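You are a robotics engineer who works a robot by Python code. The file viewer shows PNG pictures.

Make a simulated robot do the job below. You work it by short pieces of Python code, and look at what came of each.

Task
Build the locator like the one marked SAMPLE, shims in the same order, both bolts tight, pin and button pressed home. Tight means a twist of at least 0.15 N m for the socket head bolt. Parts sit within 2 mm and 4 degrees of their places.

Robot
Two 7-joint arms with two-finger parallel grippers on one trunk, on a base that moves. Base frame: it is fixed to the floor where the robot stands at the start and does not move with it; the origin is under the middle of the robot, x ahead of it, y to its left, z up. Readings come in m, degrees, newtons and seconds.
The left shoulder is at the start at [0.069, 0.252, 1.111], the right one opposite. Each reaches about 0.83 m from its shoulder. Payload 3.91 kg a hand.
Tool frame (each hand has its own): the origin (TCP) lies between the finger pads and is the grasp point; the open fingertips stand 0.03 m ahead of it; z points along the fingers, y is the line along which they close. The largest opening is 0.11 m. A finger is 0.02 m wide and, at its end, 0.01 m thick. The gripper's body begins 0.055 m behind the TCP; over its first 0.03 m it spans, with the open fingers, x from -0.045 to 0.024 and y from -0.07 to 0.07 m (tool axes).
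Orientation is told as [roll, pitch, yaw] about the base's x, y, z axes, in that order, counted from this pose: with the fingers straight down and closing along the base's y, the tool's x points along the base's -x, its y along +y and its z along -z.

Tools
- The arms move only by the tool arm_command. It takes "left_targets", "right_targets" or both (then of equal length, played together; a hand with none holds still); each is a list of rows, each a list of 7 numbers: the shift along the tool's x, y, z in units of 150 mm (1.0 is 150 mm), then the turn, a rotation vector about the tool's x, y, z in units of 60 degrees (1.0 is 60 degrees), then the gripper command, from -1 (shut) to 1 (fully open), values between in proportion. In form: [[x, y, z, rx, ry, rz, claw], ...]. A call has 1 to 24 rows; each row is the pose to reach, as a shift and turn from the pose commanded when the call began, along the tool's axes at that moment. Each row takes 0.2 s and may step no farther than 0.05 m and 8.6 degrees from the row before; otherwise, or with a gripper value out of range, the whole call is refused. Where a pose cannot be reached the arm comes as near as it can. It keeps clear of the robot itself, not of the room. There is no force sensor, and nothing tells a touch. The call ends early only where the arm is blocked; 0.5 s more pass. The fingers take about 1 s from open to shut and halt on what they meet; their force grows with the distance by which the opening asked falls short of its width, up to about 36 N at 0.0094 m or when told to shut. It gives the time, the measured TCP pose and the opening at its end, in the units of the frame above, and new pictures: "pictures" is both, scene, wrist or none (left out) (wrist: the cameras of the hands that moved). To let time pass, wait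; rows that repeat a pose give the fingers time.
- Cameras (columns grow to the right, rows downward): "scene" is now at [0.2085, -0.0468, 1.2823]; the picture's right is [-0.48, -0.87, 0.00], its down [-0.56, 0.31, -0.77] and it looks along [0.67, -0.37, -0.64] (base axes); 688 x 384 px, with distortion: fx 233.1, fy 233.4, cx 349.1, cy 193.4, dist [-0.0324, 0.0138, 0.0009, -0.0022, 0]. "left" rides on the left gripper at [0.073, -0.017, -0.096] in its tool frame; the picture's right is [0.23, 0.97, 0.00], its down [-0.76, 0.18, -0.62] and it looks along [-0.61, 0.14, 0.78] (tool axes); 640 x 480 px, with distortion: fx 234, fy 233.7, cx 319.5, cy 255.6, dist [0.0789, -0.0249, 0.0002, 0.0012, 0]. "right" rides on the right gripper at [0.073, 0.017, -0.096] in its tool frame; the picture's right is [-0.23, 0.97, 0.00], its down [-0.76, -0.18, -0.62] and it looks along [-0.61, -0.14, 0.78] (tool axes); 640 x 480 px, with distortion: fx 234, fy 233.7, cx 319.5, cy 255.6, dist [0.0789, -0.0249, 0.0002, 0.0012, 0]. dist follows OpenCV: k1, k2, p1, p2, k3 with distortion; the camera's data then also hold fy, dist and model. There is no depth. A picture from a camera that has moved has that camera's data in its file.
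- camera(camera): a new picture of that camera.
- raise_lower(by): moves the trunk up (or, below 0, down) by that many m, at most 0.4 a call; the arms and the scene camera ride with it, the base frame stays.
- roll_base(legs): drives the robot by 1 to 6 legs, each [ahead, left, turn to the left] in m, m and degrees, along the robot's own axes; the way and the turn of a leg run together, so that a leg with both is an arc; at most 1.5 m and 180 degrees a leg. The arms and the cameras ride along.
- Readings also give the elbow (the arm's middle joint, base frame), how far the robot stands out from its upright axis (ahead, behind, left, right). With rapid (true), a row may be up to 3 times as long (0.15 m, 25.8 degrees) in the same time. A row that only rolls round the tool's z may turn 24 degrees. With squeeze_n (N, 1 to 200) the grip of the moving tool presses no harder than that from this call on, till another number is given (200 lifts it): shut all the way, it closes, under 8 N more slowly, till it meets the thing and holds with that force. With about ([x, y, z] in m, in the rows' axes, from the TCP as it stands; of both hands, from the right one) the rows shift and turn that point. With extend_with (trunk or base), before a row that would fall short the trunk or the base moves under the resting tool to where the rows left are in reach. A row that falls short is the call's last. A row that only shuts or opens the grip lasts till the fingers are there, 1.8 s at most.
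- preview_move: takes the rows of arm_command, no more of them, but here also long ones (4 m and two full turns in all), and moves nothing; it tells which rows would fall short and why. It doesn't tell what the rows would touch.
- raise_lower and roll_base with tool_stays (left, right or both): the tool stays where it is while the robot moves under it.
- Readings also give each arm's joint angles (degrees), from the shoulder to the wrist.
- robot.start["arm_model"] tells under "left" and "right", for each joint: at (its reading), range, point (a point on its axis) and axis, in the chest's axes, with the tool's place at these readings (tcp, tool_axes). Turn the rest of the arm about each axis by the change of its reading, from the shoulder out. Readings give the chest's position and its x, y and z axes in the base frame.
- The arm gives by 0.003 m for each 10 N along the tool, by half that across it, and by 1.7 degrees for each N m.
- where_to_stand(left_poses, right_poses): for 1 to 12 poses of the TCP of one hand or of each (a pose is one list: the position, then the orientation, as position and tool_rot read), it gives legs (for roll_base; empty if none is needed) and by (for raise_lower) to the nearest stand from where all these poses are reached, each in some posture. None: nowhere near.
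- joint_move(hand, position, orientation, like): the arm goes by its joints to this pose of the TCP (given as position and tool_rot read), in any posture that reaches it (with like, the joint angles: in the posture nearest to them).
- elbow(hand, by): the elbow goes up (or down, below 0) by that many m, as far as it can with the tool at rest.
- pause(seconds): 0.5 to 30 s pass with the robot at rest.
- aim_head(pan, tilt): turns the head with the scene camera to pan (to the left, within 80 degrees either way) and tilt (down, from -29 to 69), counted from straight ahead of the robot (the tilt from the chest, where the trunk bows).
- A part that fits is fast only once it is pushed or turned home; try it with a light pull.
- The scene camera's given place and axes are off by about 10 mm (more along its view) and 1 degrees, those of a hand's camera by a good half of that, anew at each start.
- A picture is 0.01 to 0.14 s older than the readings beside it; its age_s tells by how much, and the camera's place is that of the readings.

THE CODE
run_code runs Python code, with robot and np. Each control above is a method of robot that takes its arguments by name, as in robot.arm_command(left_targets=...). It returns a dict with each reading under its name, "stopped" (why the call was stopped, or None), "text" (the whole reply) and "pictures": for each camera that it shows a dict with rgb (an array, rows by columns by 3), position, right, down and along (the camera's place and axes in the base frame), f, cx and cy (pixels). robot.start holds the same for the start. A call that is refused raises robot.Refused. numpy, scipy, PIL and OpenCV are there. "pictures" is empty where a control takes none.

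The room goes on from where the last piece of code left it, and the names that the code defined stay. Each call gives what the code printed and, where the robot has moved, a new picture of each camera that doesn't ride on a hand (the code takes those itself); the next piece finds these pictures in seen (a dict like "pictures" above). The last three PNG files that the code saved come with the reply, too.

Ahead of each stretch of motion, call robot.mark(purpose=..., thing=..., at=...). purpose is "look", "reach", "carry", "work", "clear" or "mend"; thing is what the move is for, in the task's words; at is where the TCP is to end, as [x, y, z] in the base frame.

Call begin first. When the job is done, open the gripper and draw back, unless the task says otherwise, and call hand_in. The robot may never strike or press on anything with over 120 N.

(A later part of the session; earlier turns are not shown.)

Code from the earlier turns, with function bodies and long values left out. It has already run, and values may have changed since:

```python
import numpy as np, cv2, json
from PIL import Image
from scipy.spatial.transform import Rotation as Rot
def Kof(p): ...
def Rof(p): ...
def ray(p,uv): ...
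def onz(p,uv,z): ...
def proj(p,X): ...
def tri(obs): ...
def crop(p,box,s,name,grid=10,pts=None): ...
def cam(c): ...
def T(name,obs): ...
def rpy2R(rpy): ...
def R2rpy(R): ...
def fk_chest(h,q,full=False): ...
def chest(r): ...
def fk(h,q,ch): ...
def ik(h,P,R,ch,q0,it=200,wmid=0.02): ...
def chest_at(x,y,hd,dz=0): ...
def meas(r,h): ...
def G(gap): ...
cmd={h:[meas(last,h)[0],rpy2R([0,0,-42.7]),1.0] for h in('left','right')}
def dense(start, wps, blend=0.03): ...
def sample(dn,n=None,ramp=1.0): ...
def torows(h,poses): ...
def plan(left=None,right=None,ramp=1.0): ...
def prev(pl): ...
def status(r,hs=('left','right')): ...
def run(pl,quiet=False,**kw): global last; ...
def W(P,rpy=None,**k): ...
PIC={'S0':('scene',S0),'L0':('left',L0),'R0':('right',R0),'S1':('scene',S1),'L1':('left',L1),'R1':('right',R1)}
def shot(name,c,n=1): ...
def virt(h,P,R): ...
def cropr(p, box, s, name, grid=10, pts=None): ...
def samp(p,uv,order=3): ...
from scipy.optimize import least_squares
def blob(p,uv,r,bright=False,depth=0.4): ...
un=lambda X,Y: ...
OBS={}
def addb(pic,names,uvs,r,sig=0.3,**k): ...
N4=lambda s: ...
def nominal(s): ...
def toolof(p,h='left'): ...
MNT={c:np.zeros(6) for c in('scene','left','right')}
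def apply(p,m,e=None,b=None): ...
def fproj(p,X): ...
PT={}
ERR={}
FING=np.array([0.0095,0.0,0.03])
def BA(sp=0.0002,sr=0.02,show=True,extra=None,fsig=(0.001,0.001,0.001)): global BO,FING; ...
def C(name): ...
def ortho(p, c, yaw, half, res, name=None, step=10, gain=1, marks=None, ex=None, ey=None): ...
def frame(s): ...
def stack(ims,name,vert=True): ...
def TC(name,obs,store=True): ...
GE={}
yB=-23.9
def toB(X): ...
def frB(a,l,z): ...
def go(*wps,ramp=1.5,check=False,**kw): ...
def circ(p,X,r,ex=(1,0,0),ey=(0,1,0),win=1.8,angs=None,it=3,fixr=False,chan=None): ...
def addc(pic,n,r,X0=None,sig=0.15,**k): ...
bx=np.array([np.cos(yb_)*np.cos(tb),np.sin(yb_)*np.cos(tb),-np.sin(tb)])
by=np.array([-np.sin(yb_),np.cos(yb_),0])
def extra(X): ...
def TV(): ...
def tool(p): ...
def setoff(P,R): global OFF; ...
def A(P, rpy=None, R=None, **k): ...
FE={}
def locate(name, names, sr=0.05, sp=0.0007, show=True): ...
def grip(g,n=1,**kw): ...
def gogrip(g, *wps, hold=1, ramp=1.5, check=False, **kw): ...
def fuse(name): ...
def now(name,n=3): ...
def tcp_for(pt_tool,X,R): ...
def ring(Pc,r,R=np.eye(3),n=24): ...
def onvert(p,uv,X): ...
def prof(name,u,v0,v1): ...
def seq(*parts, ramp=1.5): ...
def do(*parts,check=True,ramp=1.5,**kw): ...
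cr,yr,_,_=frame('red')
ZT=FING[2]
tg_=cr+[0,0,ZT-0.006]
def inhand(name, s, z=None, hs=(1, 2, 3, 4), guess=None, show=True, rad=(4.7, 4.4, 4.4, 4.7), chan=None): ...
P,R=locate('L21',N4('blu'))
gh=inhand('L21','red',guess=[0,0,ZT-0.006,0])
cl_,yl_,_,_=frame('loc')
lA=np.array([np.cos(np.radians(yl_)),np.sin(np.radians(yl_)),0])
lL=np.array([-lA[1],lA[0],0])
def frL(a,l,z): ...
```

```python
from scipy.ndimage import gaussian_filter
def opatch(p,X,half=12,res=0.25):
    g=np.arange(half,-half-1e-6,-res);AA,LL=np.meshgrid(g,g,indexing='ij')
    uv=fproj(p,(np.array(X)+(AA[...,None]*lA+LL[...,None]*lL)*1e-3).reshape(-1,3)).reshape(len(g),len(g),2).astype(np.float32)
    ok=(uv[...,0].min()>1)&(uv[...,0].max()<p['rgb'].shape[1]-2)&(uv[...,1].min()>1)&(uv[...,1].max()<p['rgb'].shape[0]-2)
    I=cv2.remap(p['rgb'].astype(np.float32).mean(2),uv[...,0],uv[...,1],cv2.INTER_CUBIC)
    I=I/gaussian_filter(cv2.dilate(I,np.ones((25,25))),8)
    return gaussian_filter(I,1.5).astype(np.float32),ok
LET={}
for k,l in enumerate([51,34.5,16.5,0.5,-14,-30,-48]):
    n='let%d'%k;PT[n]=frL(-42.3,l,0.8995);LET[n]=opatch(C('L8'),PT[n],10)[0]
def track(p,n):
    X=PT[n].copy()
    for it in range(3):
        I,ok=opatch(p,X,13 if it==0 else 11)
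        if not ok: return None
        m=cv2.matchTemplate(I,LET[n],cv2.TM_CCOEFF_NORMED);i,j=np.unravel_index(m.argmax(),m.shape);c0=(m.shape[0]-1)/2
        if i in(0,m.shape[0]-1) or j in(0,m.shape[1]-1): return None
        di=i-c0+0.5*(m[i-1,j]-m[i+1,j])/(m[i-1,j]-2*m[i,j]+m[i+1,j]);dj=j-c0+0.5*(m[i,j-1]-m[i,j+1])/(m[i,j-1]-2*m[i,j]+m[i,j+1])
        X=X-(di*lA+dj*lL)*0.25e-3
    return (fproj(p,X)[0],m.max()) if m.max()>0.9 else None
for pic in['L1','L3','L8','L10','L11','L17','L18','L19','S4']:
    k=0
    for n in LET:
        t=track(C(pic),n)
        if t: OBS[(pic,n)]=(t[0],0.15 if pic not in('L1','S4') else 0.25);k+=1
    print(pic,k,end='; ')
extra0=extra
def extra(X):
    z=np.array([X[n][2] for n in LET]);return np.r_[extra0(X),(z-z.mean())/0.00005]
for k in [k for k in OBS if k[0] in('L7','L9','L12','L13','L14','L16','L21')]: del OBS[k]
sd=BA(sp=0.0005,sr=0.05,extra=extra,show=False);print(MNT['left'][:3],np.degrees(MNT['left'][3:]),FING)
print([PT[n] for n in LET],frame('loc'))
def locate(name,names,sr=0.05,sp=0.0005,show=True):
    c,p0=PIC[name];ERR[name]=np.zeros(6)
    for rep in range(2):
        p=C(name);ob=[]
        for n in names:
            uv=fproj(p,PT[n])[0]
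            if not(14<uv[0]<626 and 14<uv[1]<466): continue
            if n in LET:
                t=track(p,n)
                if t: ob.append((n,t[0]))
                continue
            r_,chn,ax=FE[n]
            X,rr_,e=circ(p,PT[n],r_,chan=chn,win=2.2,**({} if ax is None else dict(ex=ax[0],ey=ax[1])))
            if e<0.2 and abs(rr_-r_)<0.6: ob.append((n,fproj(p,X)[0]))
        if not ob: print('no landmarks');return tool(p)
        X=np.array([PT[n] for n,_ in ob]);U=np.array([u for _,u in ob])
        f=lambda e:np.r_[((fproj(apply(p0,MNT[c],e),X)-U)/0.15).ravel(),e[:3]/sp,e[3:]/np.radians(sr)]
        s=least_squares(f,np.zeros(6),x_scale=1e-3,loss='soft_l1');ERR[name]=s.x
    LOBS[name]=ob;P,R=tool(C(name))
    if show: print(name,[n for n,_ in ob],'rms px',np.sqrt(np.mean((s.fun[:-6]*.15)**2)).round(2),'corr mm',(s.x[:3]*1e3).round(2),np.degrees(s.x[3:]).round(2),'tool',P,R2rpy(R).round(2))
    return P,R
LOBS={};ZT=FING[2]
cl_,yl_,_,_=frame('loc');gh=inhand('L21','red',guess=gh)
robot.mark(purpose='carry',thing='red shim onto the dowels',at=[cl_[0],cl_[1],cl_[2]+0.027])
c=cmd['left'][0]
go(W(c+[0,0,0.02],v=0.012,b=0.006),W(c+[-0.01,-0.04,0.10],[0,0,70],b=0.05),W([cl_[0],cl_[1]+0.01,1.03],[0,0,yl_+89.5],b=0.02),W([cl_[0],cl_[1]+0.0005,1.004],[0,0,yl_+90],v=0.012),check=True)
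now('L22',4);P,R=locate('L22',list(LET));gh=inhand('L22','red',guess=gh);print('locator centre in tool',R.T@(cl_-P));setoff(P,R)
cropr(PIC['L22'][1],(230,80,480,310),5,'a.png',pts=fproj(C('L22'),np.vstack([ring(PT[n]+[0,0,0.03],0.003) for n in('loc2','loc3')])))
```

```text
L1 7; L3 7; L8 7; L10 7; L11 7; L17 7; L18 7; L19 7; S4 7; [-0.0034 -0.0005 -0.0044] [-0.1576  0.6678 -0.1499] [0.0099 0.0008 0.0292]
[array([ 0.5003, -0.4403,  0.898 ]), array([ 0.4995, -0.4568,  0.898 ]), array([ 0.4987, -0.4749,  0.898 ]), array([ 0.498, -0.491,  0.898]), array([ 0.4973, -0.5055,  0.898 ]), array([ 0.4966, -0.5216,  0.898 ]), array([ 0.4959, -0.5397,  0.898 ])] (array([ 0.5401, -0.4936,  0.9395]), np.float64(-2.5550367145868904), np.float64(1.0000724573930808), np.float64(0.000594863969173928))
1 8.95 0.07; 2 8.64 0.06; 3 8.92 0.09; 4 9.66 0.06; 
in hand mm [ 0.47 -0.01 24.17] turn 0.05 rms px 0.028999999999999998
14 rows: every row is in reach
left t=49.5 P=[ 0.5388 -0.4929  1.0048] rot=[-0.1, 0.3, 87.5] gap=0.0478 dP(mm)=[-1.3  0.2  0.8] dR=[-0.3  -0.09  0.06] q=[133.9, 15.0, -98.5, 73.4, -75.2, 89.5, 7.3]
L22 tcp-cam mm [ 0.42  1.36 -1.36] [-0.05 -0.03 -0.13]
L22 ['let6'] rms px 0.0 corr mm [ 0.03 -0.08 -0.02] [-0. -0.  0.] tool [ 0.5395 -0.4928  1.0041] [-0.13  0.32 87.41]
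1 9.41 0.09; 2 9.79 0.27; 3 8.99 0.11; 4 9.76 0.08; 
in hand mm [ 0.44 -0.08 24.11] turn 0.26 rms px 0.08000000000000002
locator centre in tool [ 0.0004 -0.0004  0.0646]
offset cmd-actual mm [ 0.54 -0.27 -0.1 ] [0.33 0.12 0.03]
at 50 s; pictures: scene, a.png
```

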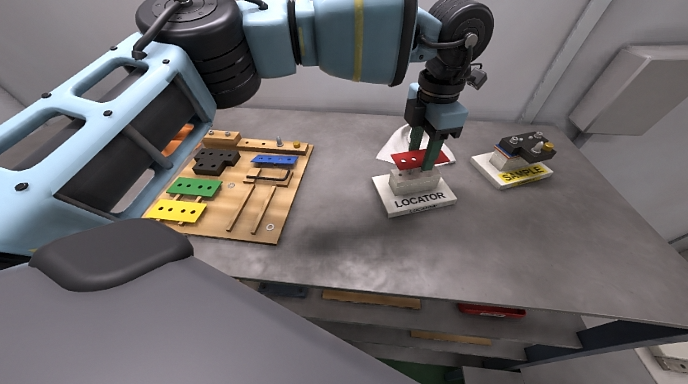

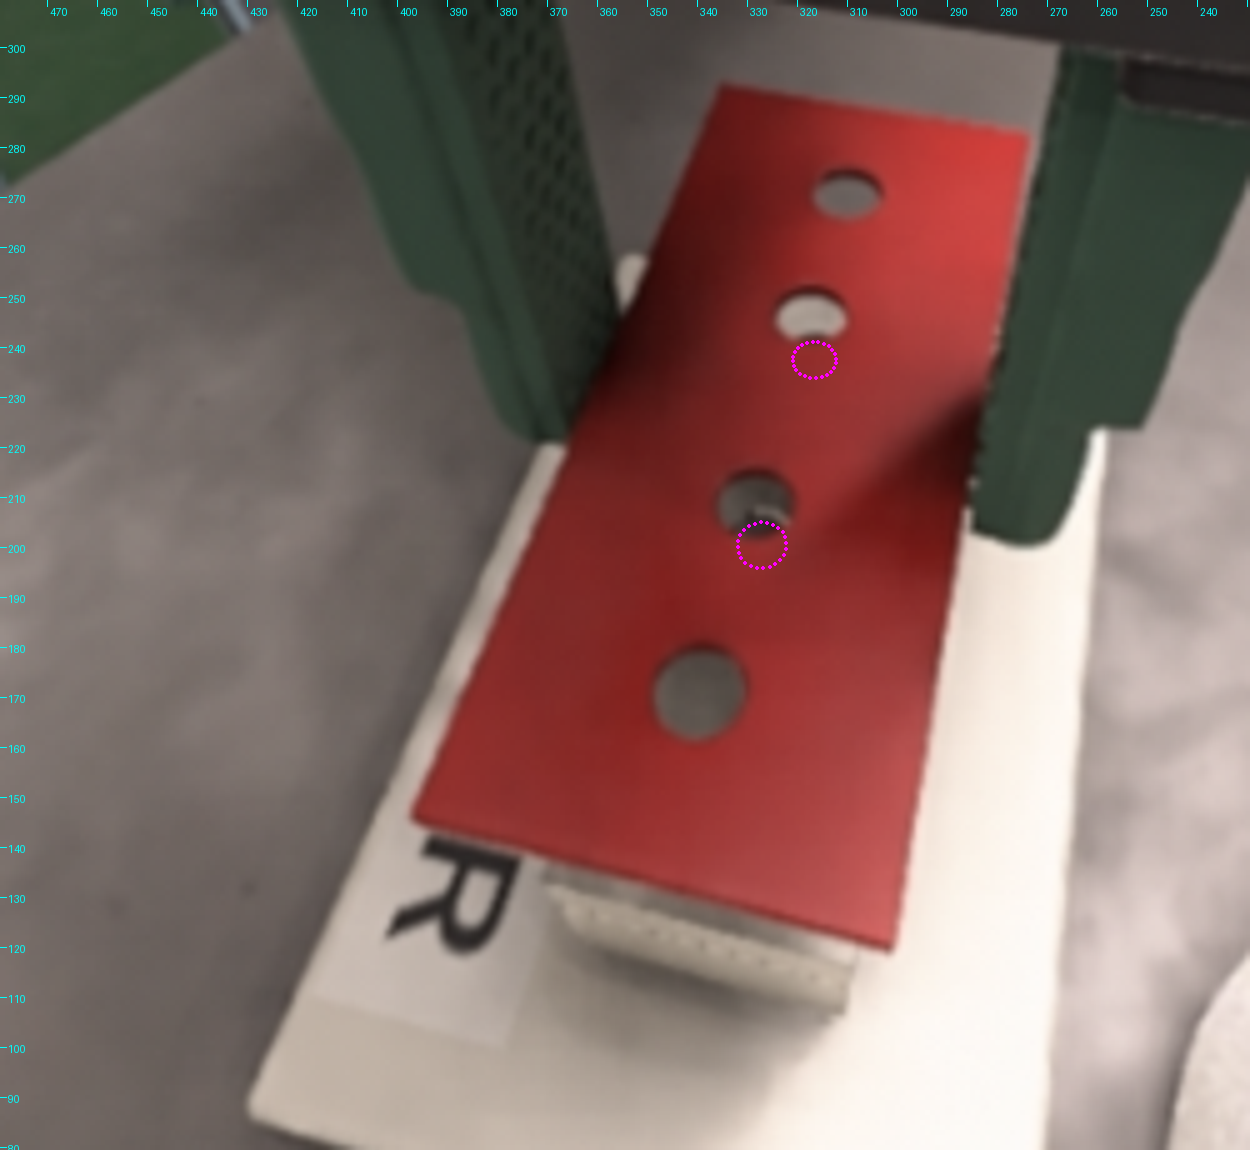

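```python
p22=C('L22')
pts=fproj(p22,np.vstack([ring(PT[n]+[0,0,0.030],0.003,n=36) for n in('loc2','loc3')]+[ring(PT[n]+[0,0,0.029],0.004,n=36) for n in('loc2','loc3')]))
cropr(PIC['L22'][1],(300,190,345,258),16,'a.png',grid=2,pts=pts)
pts=fproj(C('L19'),np.vstack([ring(PT['loc3']+[0,0,0.030],0.003,n=36),ring(PT['loc3']+[0,0,0.029],0.004,n=36),ring(PT['loc3'],0.004,n=36)]))
cropr(PIC['L19'][1],(260,192,296,242),20,'b.png',grid=2,pts=pts)
S22=shot('S22','scene',8)
pts=fproj(C('S22'),[PT[n]+[0,0,z] for n in('loc2','loc3') for z in(0,0.01,0.02,0.03)]);crop(S22,(385,145,450,190),18,'c.png',grid=5,pts=pts)
```

```text
at 50 s; pictures: a.png, b.png, c.png
```

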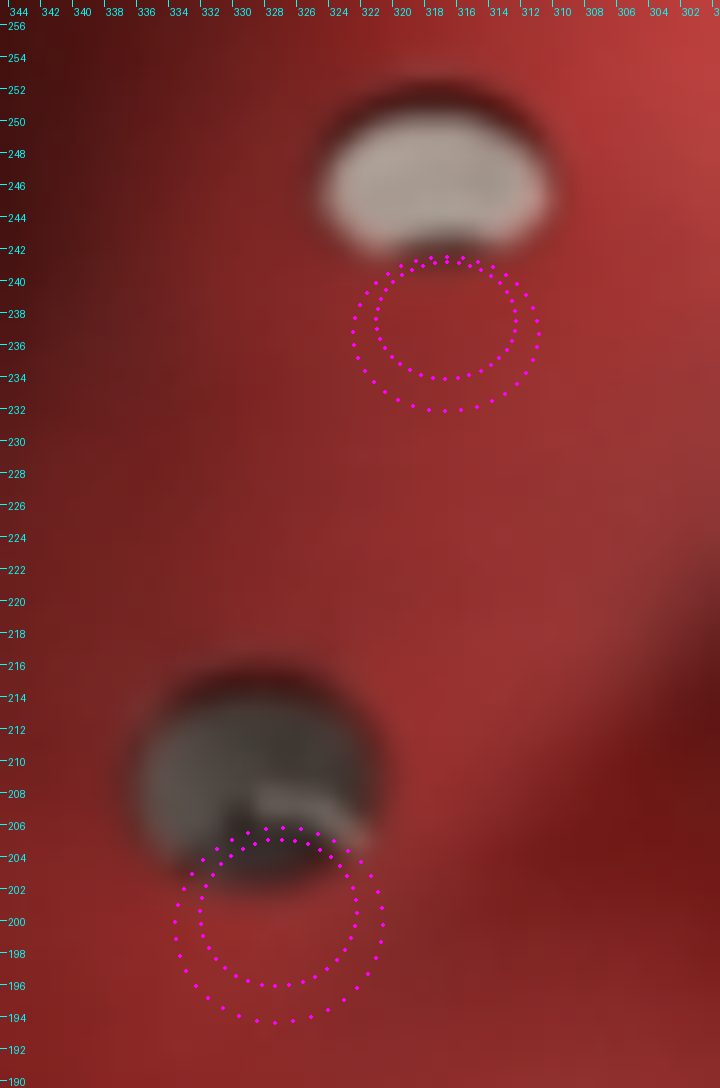

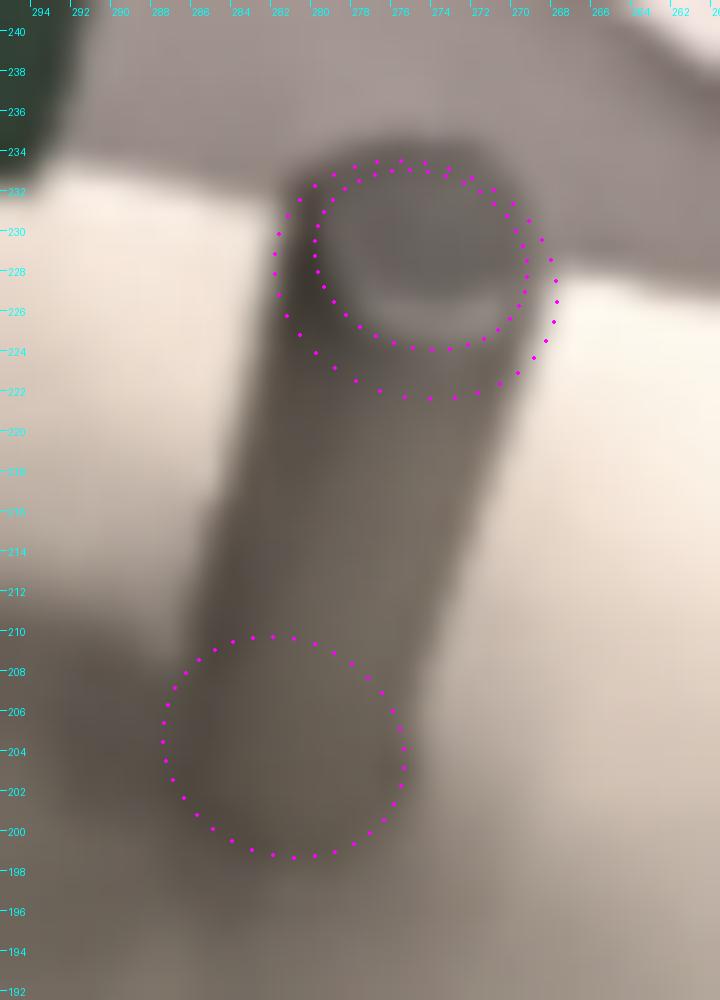

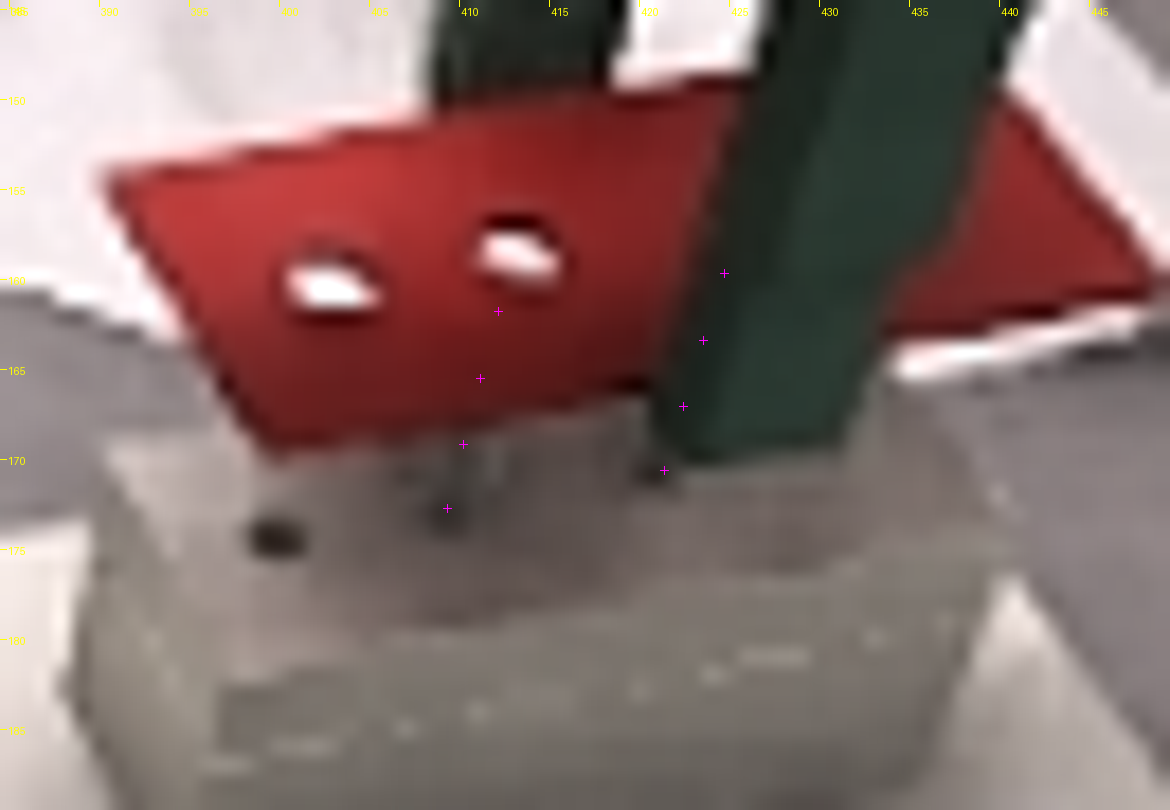

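```python
Rg=rpy2R([0,0,yl_+90-0.05]);pt=np.array([0.00045,0,gh[2]])
T0=lambda ztop:tcp_for(pt,[cl_[0],cl_[1],ztop],Rg)
go(A(T0(0.9765),R=Rg,v=0.003,b=0),A(T0(0.968),R=Rg,v=0.003),ramp=1)
now('L23',3);P,R=locate('L23',list(LET));d=(cmd['left'][0]-P)*1e3;print('cmd-actual',d,'centre in tool',R.T@(cl_-P))
cropr(PIC['L23'][1],(280,150,380,290),8,'a.png')
if d[2]>-1.5:
    go(A(T0(cl_[2]+0.0025-0.001),R=Rg,v=0.008))
    now('L24',3);P,R=locate('L24',list(LET));d=(cmd['left'][0]-P)*1e3;print('cmd-actual',d,'centre in tool',R.T@(cl_-P))
    gh2=inhand('L24','red',hs=(1,4),guess=gh)
    cropr(PIC['L24'][1],(230,80,480,310),5,'b.png')
```

```text
left t=50.9 P=[ 0.5426 -0.493   0.9923] rot=[-0.2, -0.1, 87.5] gap=0.0478 dP(mm)=[2.  0.4 0.3] dR=[-0.24 -0.32  0.07] q=[132.9, 14.8, -99.1, 73.1, -75.9, 88.9, 7.2]
L23 tcp-cam mm [-1.19 -1.3  -1.55] [-0.02  0.14 -0.06]
L23 ['let6'] rms px 0.02 corr mm [-1.25  0.06  0.17] [0.   0.02 0.  ] tool [ 0.5406 -0.4935  0.9917] [-0.19 -0.19 87.46]
cmd-actual [-0.0148  0.0957  0.3167] centre in tool [0.0003 0.0007 0.0522]
left t=52.1 P=[ 0.54   -0.4926  0.9673] rot=[-0.2, 0.0, 87.5] gap=0.0478 dP(mm)=[-0.6  0.8  2.3] dR=[-0.34 -0.32  0.07] q=[130.7, 15.0, -100.0, 74.1, -77.5, 86.6, 7.9]
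L24 tcp-cam mm [-1.42  0.22 -0.58] [-0.01  0.14  0.07]
L24 ['let6'] rms px 0.01 corr mm [ 0.11 -0.1  -0.06] [-0. -0.  0.] tool [ 0.5402 -0.4934  0.9669] [-0.21 -0.09 87.55]
cmd-actual [ 0.4254  0.0192 -1.9702] centre in tool [0.0002 0.0002 0.0275]
1 9.06 0.16; 4 9.87 0.13; 
in hand mm [ 0.15 -0.07 24.5 ] turn 0.29 rms px 0.0
at 52 s; pictures: scene, a.png, b.png
```

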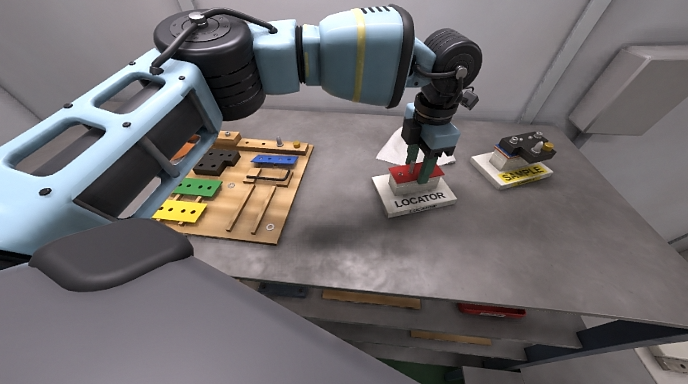

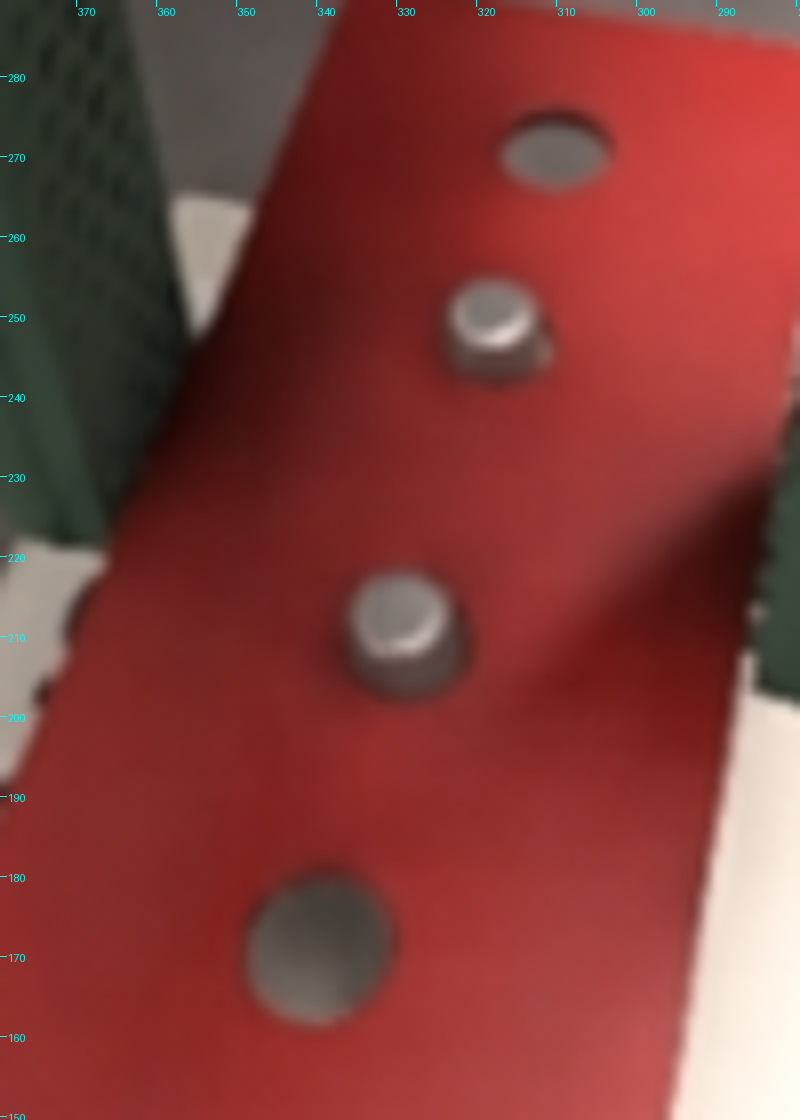

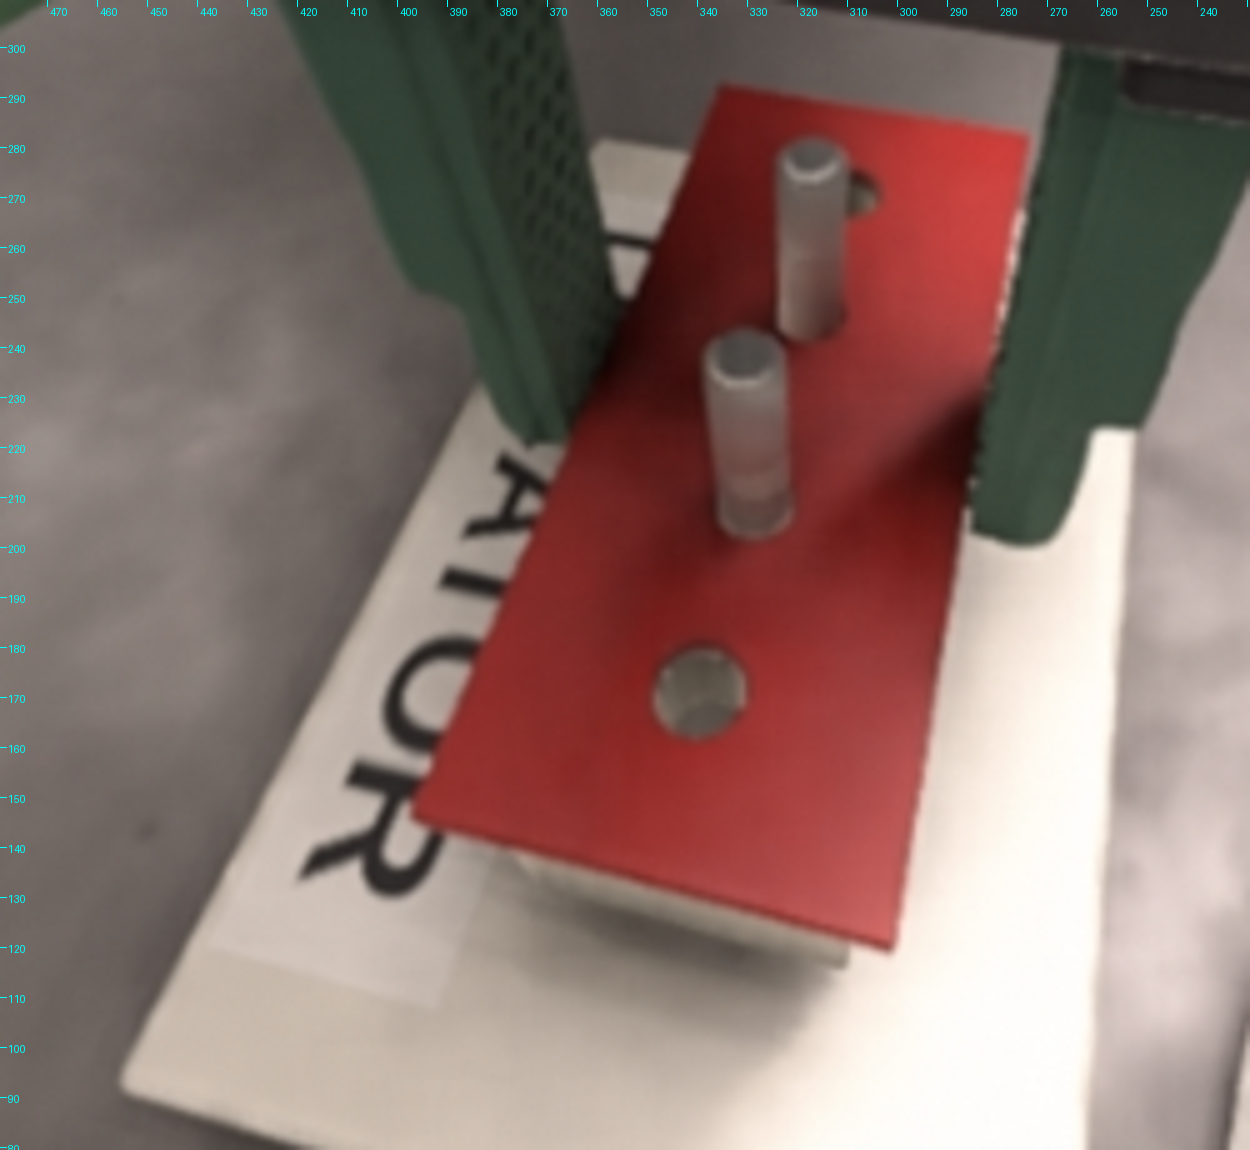

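```python
c=cmd['left'][0];cy,yy,_,_=frame('yel')
robot.mark(purpose='clear',thing='red shim',at=[c[0],c[1],1.03])
do([W(c+[0,0,0.0015],v=0.005)],('g',G(0.054)),ramp=0.5,check=False)
robot.mark(purpose='reach',thing='yellow shim',at=[cy[0],cy[1],cy[2]+0.025])
go(W(c+[0,0,0.058],v=0.025,b=0.02),W([cy[0]-0.005,cy[1]-0.02,0.99],[0,0,yy+91],b=0.035),W([cy[0],cy[1],cy[2]+ZT+0.014],[0,0,yy+90],v=0.018),check=True)
now('L25',4);P,R=locate('L25',N4('yel')+N4('grn')+['tg1','tg2']);print('shim centre in tool',R.T@(cy-P));setoff(P,R)
Image.fromarray(PIC['L25'][1]['rgb']).rotate(180).resize((1280,960),Image.BICUBIC).save('a.png')
```

```text
left t=52.8 P=[ 0.5402 -0.4937  0.9657] rot=[-0.2, 0.0, 87.5] gap=0.0536 dP(mm)=[-0.4 -0.3 -0.8] dR=[-0.34 -0.32  0.07] q=[130.6, 15.0, -100.0, 74.2, -77.6, 86.6, 7.9]
18 rows: every row is in reach
left t=56.8 P=[0.6138 0.0038 0.9409] rot=[-0.1, 0.3, 66.1] gap=0.0536 dP(mm)=[-0.5  1.8 -1.4] dR=[-0.31  0.03  0.04] q=[140.5, 106.6, -103.9, 130.2, -90.1, 99.0, -46.8]
L25 tcp-cam mm [-1.89 -0.31 -1.27] [-0.02  0.04  0.08]
L25 ['yel1', 'yel2', 'yel3', 'yel4', 'grn1', 'grn2', 'grn3', 'grn4', 'tg1', 'tg2'] rms px 0.07 corr mm [-0.96  0.34 -0.16] [-0.01  0.    0.05] tool [0.6122 0.0033 0.9401] [-0.11  0.28 66.2 ]
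shim centre in tool [ 0.0002 -0.0024  0.041 ]
offset cmd-actual mm [ 2.07 -1.34  2.21] [ 0.3  -0.01 -0.14]
at 57 s; pictures: scene, a.png
```

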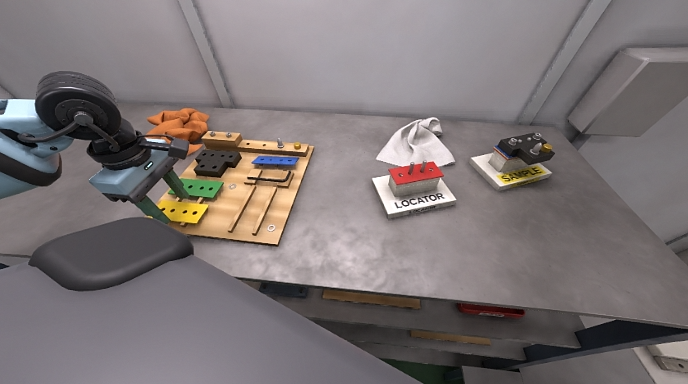

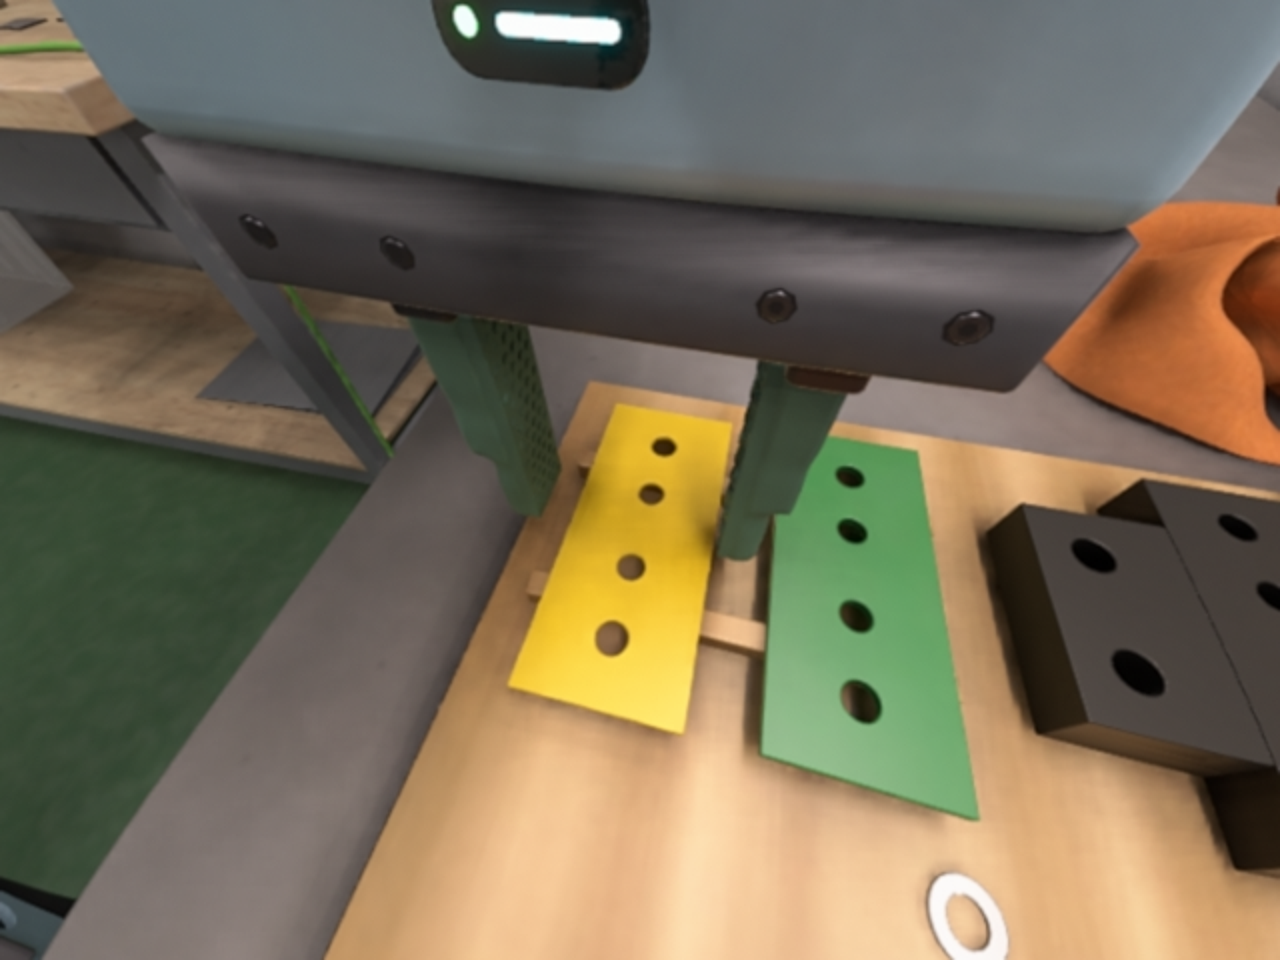

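```python
for n,uv in LOBS['L25']: OBS[('L25',n)]=(uv,0.15)
addc('L25','w2',8,chan=(0,0,-1),win=2.5,sig=0.3)
tg_=cy+[0,0,ZT-0.0048]
do([A(tg_+[0,0,0.010],[0,0,yy+90],v=0.005,b=0.002),A(tg_,[0,0,yy+90],v=0.006)],('g',-1))
now('L26',4);P,R=locate('L26',N4('grn')+['tg1','tg2']);print(R.T@(cy-P))
gh=inhand('L26','yel',guess=[0,0,ZT-0.004,0]);print('tips below top mm',(ZT-gh[2])*1e3)
```

```text
L25 w2 d 15.68 fit 0.25 shift [-0.03 -0.25  0.  ]
6 rows: every row is in reach
left t=59.0 P=[0.6134 0.0016 0.9259] rot=[0.0, -0.3, 66.1] gap=0.0475 dP(mm)=[-3.   1.   0.2] dR=[-0.02 -0.11  0.19] q=[138.6, 106.1, -105.6, 130.1, -92.2, 96.3, -46.6]
L26 tcp-cam mm [ 0.29  0.81 -2.06] [-0.09 -0.01  0.09]
L26 ['grn1', 'grn2', 'grn3', 'grn4', 'tg1', 'tg2'] rms px 0.07 corr mm [-0.2   0.02 -0.2 ] [-0.02  0.01  0.06] tool [0.6135 0.0016 0.9246] [-0.06 -0.27 66.22]
[-0.0006 -0.0005  0.0255]
1 8.64 0.06; 2 8.49 0.09; 3 8.87 0.07; 4 9.62 0.06; 
in hand mm [-0.63  0.08 25.69] turn 0.16 rms px 0.023000000000000003
tips below top mm 3.500760972678492
at 59 s; pictures: scene
```

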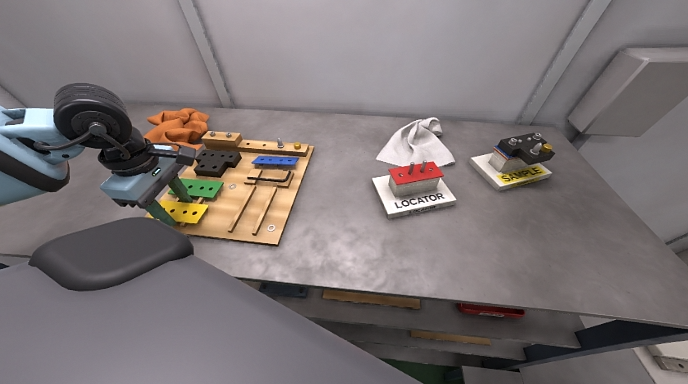

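```python
def carry_plate(gh,zt,lift,rot0):
    global OFF
    OFF=[np.array([0.0004,-0.0001,0.0]),Rot.from_rotvec(np.radians([0.3,0.15,0.0])).as_matrix()]
    Rg=rpy2R([0,0,yl_+90-0.1]);Th=tcp_for(np.array([gh[0],0,gh[2]]),[cl_[0],cl_[1],zt],Rg);c=cmd['left'][0]
    go(W(c+[0,0,0.02],v=0.012,b=0.006),W(c+lift,rot0,b=0.05),A(Th+[0,0.01,0.027],R=Rg,b=0.02),A(Th,R=Rg,v=0.012),check=True)
robot.mark(purpose='carry',thing='yellow shim onto the dowels',at=[cl_[0],cl_[1],cl_[2]+0.031])
carry_plate(gh,0.978,[-0.005,-0.05,0.10],[0,0,70])
now('L27',4);P,R=locate('L27',list(LET));gh1=inhand('L27','yel',guess=gh,hs=(1,2,3,4));print('locator centre in tool',R.T@(cl_-P));setoff(P,R)
cropr(PIC['L27'][1],(230,80,480,310),5,'a.png',pts=fproj(C('L27'),np.vstack([ring(PT[n]+[0,0,0.0313],0.003) for n in('loc2','loc3')])))
```

```text
18 rows: every row is in reach
left t=62.9 P=[ 0.5402 -0.494   1.0014] rot=[0.1, -0.2, 87.7] gap=0.0475 dP(mm)=[-0.2  0.3 -2.3] dR=[-0.1  -0.06  0.36] q=[134.0, 14.4, -99.3, 72.3, -74.5, 89.5, 6.9]
L27 tcp-cam mm [ 0.01  0.26 -0.28] [ 0.09  0.01 -0.1 ]
L27 ['let6'] rms px 0.0 corr mm [-0.08  0.03  0.03] [0. 0. 0.] tool [ 0.5402 -0.494   1.0013] [ 0.16 -0.21 87.64]
1 9.53 0.06; 2 8.82 0.09; 3 8.51 0.15; 4 9.33 0.08; 
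in hand mm [-0.35 -0.06 25.15] turn 0.19 rms px 0.134
locator centre in tool [-0.0001  0.      0.0618]
offset cmd-actual mm [ 0.19 -0.35  2.4 ] [ 0.09 -0.   -0.29]
at 63 s; pictures: scene, a.png
```

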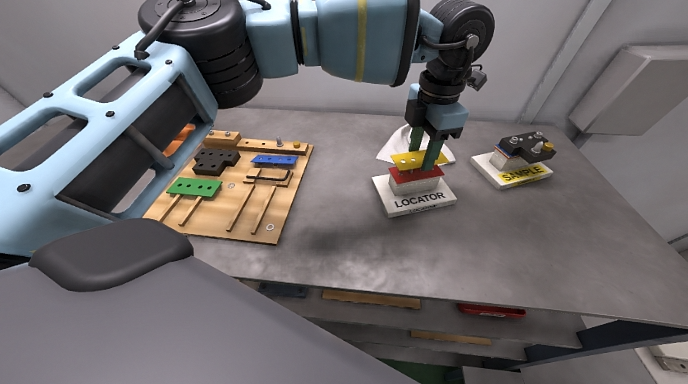

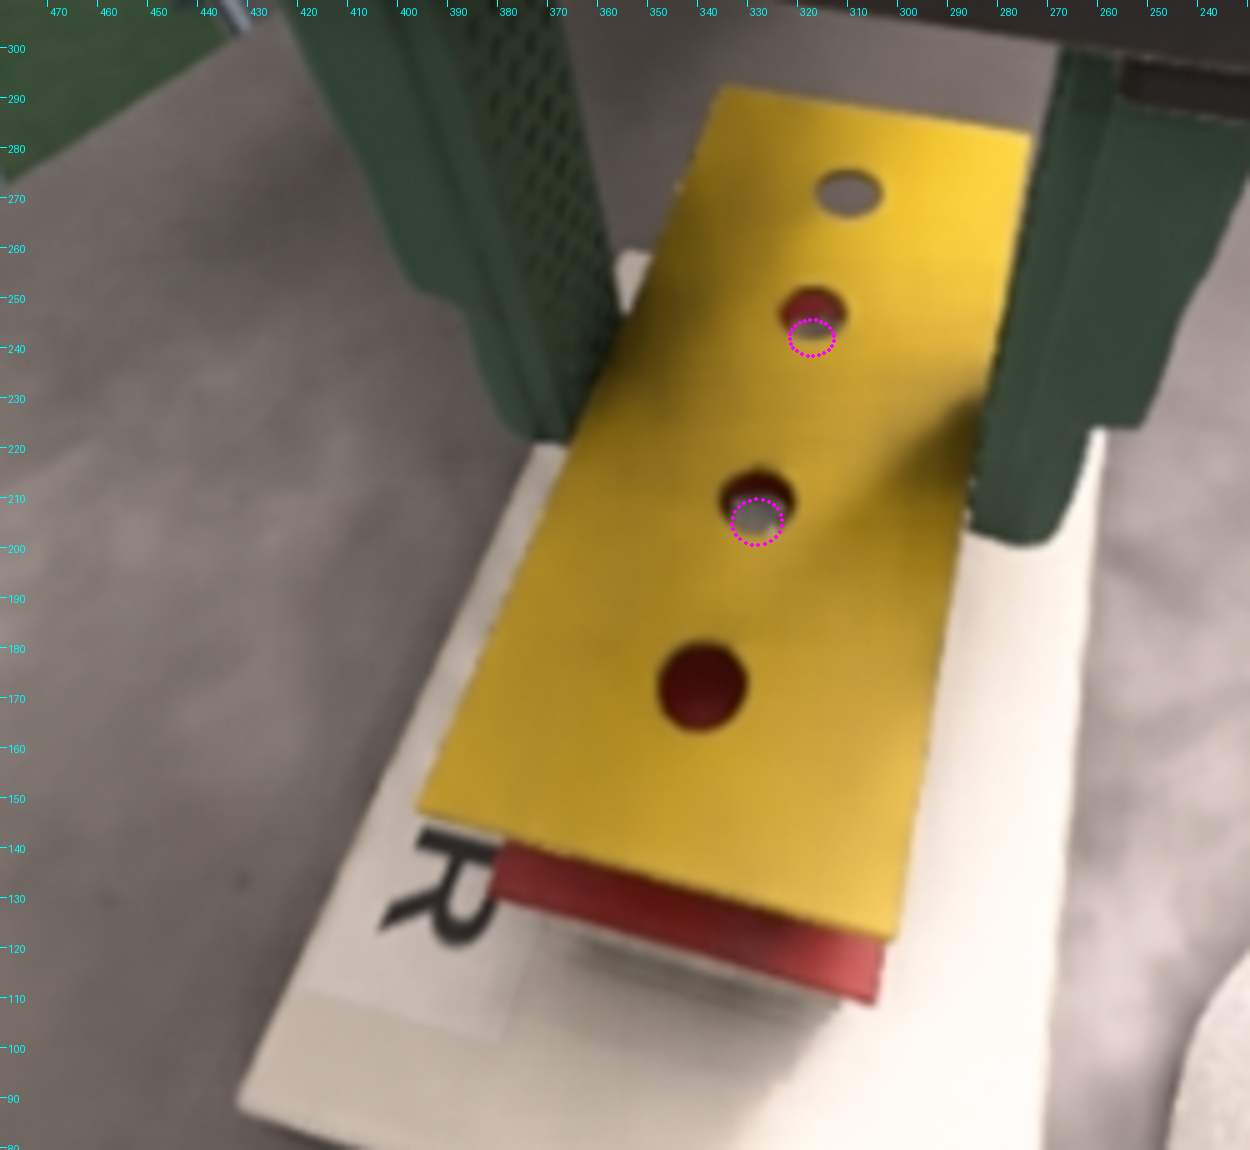

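```python
def thread_plate(gh,zend,n1,n2,s,dyaw=0.15):
    global OFF
    Rg=rpy2R([0,0,yl_+90-dyaw]);pt=np.array([gh[0],0,gh[2]])
    T0=lambda ztop:tcp_for(pt,[cl_[0],cl_[1],ztop],Rg)
    go(A(T0(0.9745),R=Rg,v=0.002,b=0),A(T0(0.966),R=Rg,v=0.003),ramp=1)
    now(n1,3);P,R=locate(n1,list(LET));d=(cmd['left'][0]-P-OFF[0])*1e3;print('lag',d,'centre in tool',R.T@(cl_-P))
    cropr(PIC[n1][1],(280,150,380,290),8,'a.png')
    if d[2]>-3.0:
        OFF[0][2]+=d[2]*1e-3
        go(A(T0(zend),R=Rg,v=0.008))
        now(n2,3);P,R=locate(n2,list(LET));d=(cmd['left'][0]-P-OFF[0])*1e3;print('lag',d,'centre in tool',R.T@(cl_-P))
        inhand(n2,s,hs=(1,4),guess=gh)
        cropr(PIC[n2][1],(230,80,480,310),5,'b.png')
thread_plate([-0.00055,0,0.0256,0],0.9442,'L28','L29','yel')
```

```text
left t=64.1 P=[ 0.5404 -0.4945  0.9934] rot=[0.0, -0.3, 87.3] gap=0.0475 dP(mm)=[ 0.2 -0.  -0.6] dR=[ 0.21 -0.01  0.3 ] q=[133.3, 14.4, -99.6, 72.5, -75.1, 88.8, 6.5]
L28 tcp-cam mm [-1.27  1.66 -0.26] [ 0.03 -0.12 -0.14]
L28 ['let6'] rms px 0.03 corr mm [-0.64  0.48  0.2 ] [ 0.01  0.02 -0.  ] tool [ 0.5405 -0.4947  0.9935] [ 0.03 -0.23 87.21]
lag [-0.5013  0.5328 -1.8863] centre in tool [-0.0008  0.0005  0.054 ]
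left t=65.5 P=[ 0.5399 -0.4935  0.9731] rot=[0.0, 0.0, 87.3] gap=0.0475 dP(mm)=[-0.3  1.   2.8] dR=[-0.09  0.    0.3 ] q=[131.5, 14.9, -100.3, 73.7, -76.5, 86.7, 7.1]
L29 tcp-cam mm [-0.54  0.53 -0.79] [ 0.06 -0.08 -0.2 ]
no landmarks
lag [-0.1147 -0.3503 -2.9049] centre in tool [-0.0002  0.0001  0.0332]
1 9.13 0.22; 4 9.54 0.1; 
in hand mm [-0.37 -0.01 25.28] turn 0.12 rms px 0.0
at 66 s; pictures: scene, a.png, b.png
```

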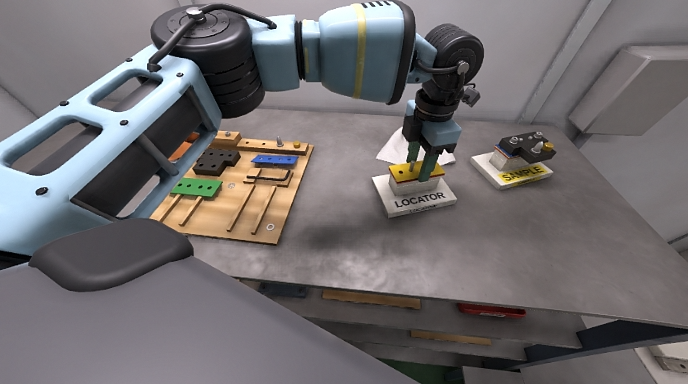

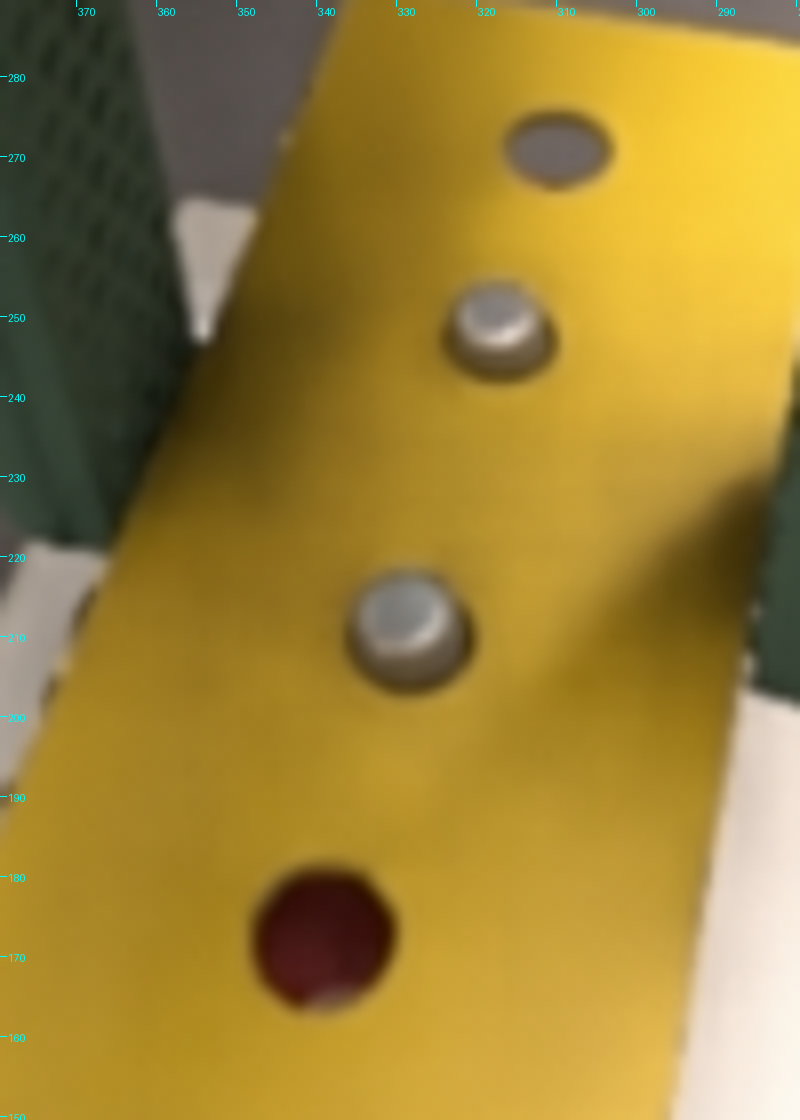

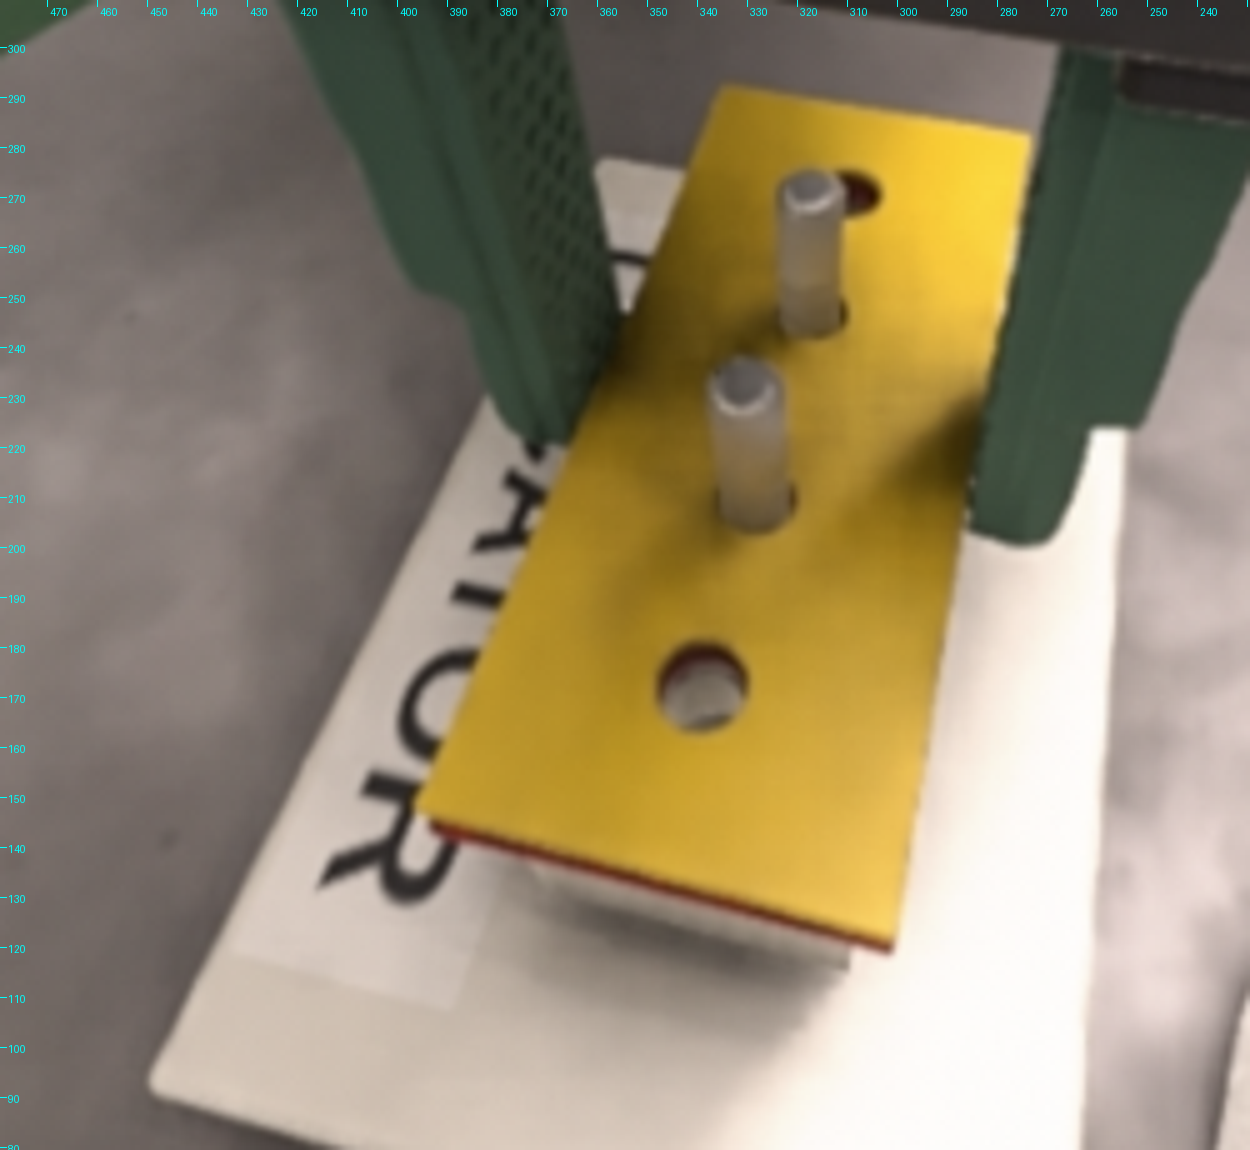

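```python
cb,yb,_,sb=frame('blu');print(cb,yb,sb)
bc={'FL':[('L20',(178.3,261.2)),('L5',un(554,819)),('L4',(332.4,218.8))],'FR':[('L20',(128.7,67)),('L5',un(975,927)),('L4',(230.5,176.5))],'BL':[('L20',(118.3,239.4)),('L5',un(598,658)),('L4',(315.3,242))],'BR':[('L20',(38.5,43)),('L5',un(916,725))]}
for k,o in bc.items(): TC('blu'+k,o)
w=(GE['bluBL']+GE['bluBR']-GE['bluFL']-GE['bluFR'])/2;print('width',np.linalg.norm(w),'tilt',np.degrees(np.arcsin(w[2]/np.linalg.norm(w))))
l=(GE['bluBL']-GE['bluBR']+GE['bluFL']-GE['bluFR'])/2;print('len',np.linalg.norm(l),'slope',np.degrees(np.arcsin(l[2]/np.linalg.norm(l))))
tb=-np.arcsin(w[2]/np.linalg.norm(w));yb_=np.radians(yb);bx=np.array([np.cos(yb_)*np.cos(tb),np.sin(yb_)*np.cos(tb),-np.sin(tb)]);by=np.array([-np.sin(yb_),np.cos(yb_),0])
mk=[(a,l,0) for a in(-24,0,24) for l in(-54,-27,0,27,54)]
stack([ortho(C(n),cb,yb,(36,62),0.12,ex=bx,ey=by,marks=mk) for n in('L5','L20')],'a.png')
ortho(C('L5'),frB(150,20,905.1),yB,(50,110),0.18,'b.png')
ortho(C('L20'),frB(130,0,888),yB,(50,80),0.15,'c.png')
```

```text
[ 0.7238 -0.2055  0.8986] -20.769169640801977 -0.13792139781032015
bluFL [ 0.7216 -0.1476  0.906 ] board [ 88.1  52.7 906. ] [array([-0.7,  0.2]), array([-0.1,  0.3]), array([ 0.1, -0.5])]
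bluFR [ 0.6838 -0.2476  0.9052] board [ 94.1 -54.  905.2] [array([-1.1, -0.1]), array([0.3, 0.1]), array([-0. , -0.4])]
bluBL [ 0.7636 -0.1637  0.8915] board [133.   55.  891.5] [array([-0.1,  0.2]), array([-0.3,  0.3]), array([ 0.1, -0.2])]
bluBR [ 0.7258 -0.2637  0.8912] board [139.  -51.8 891.2] [array([-1.2, -0.8]), array([ 0.5, -0.4])]
width 0.04714431969145705 tilt -17.596025847744627
len 0.10693768568262896 slope 0.29078181197997743
at 66 s; pictures: a.png, b.png, c.png
```

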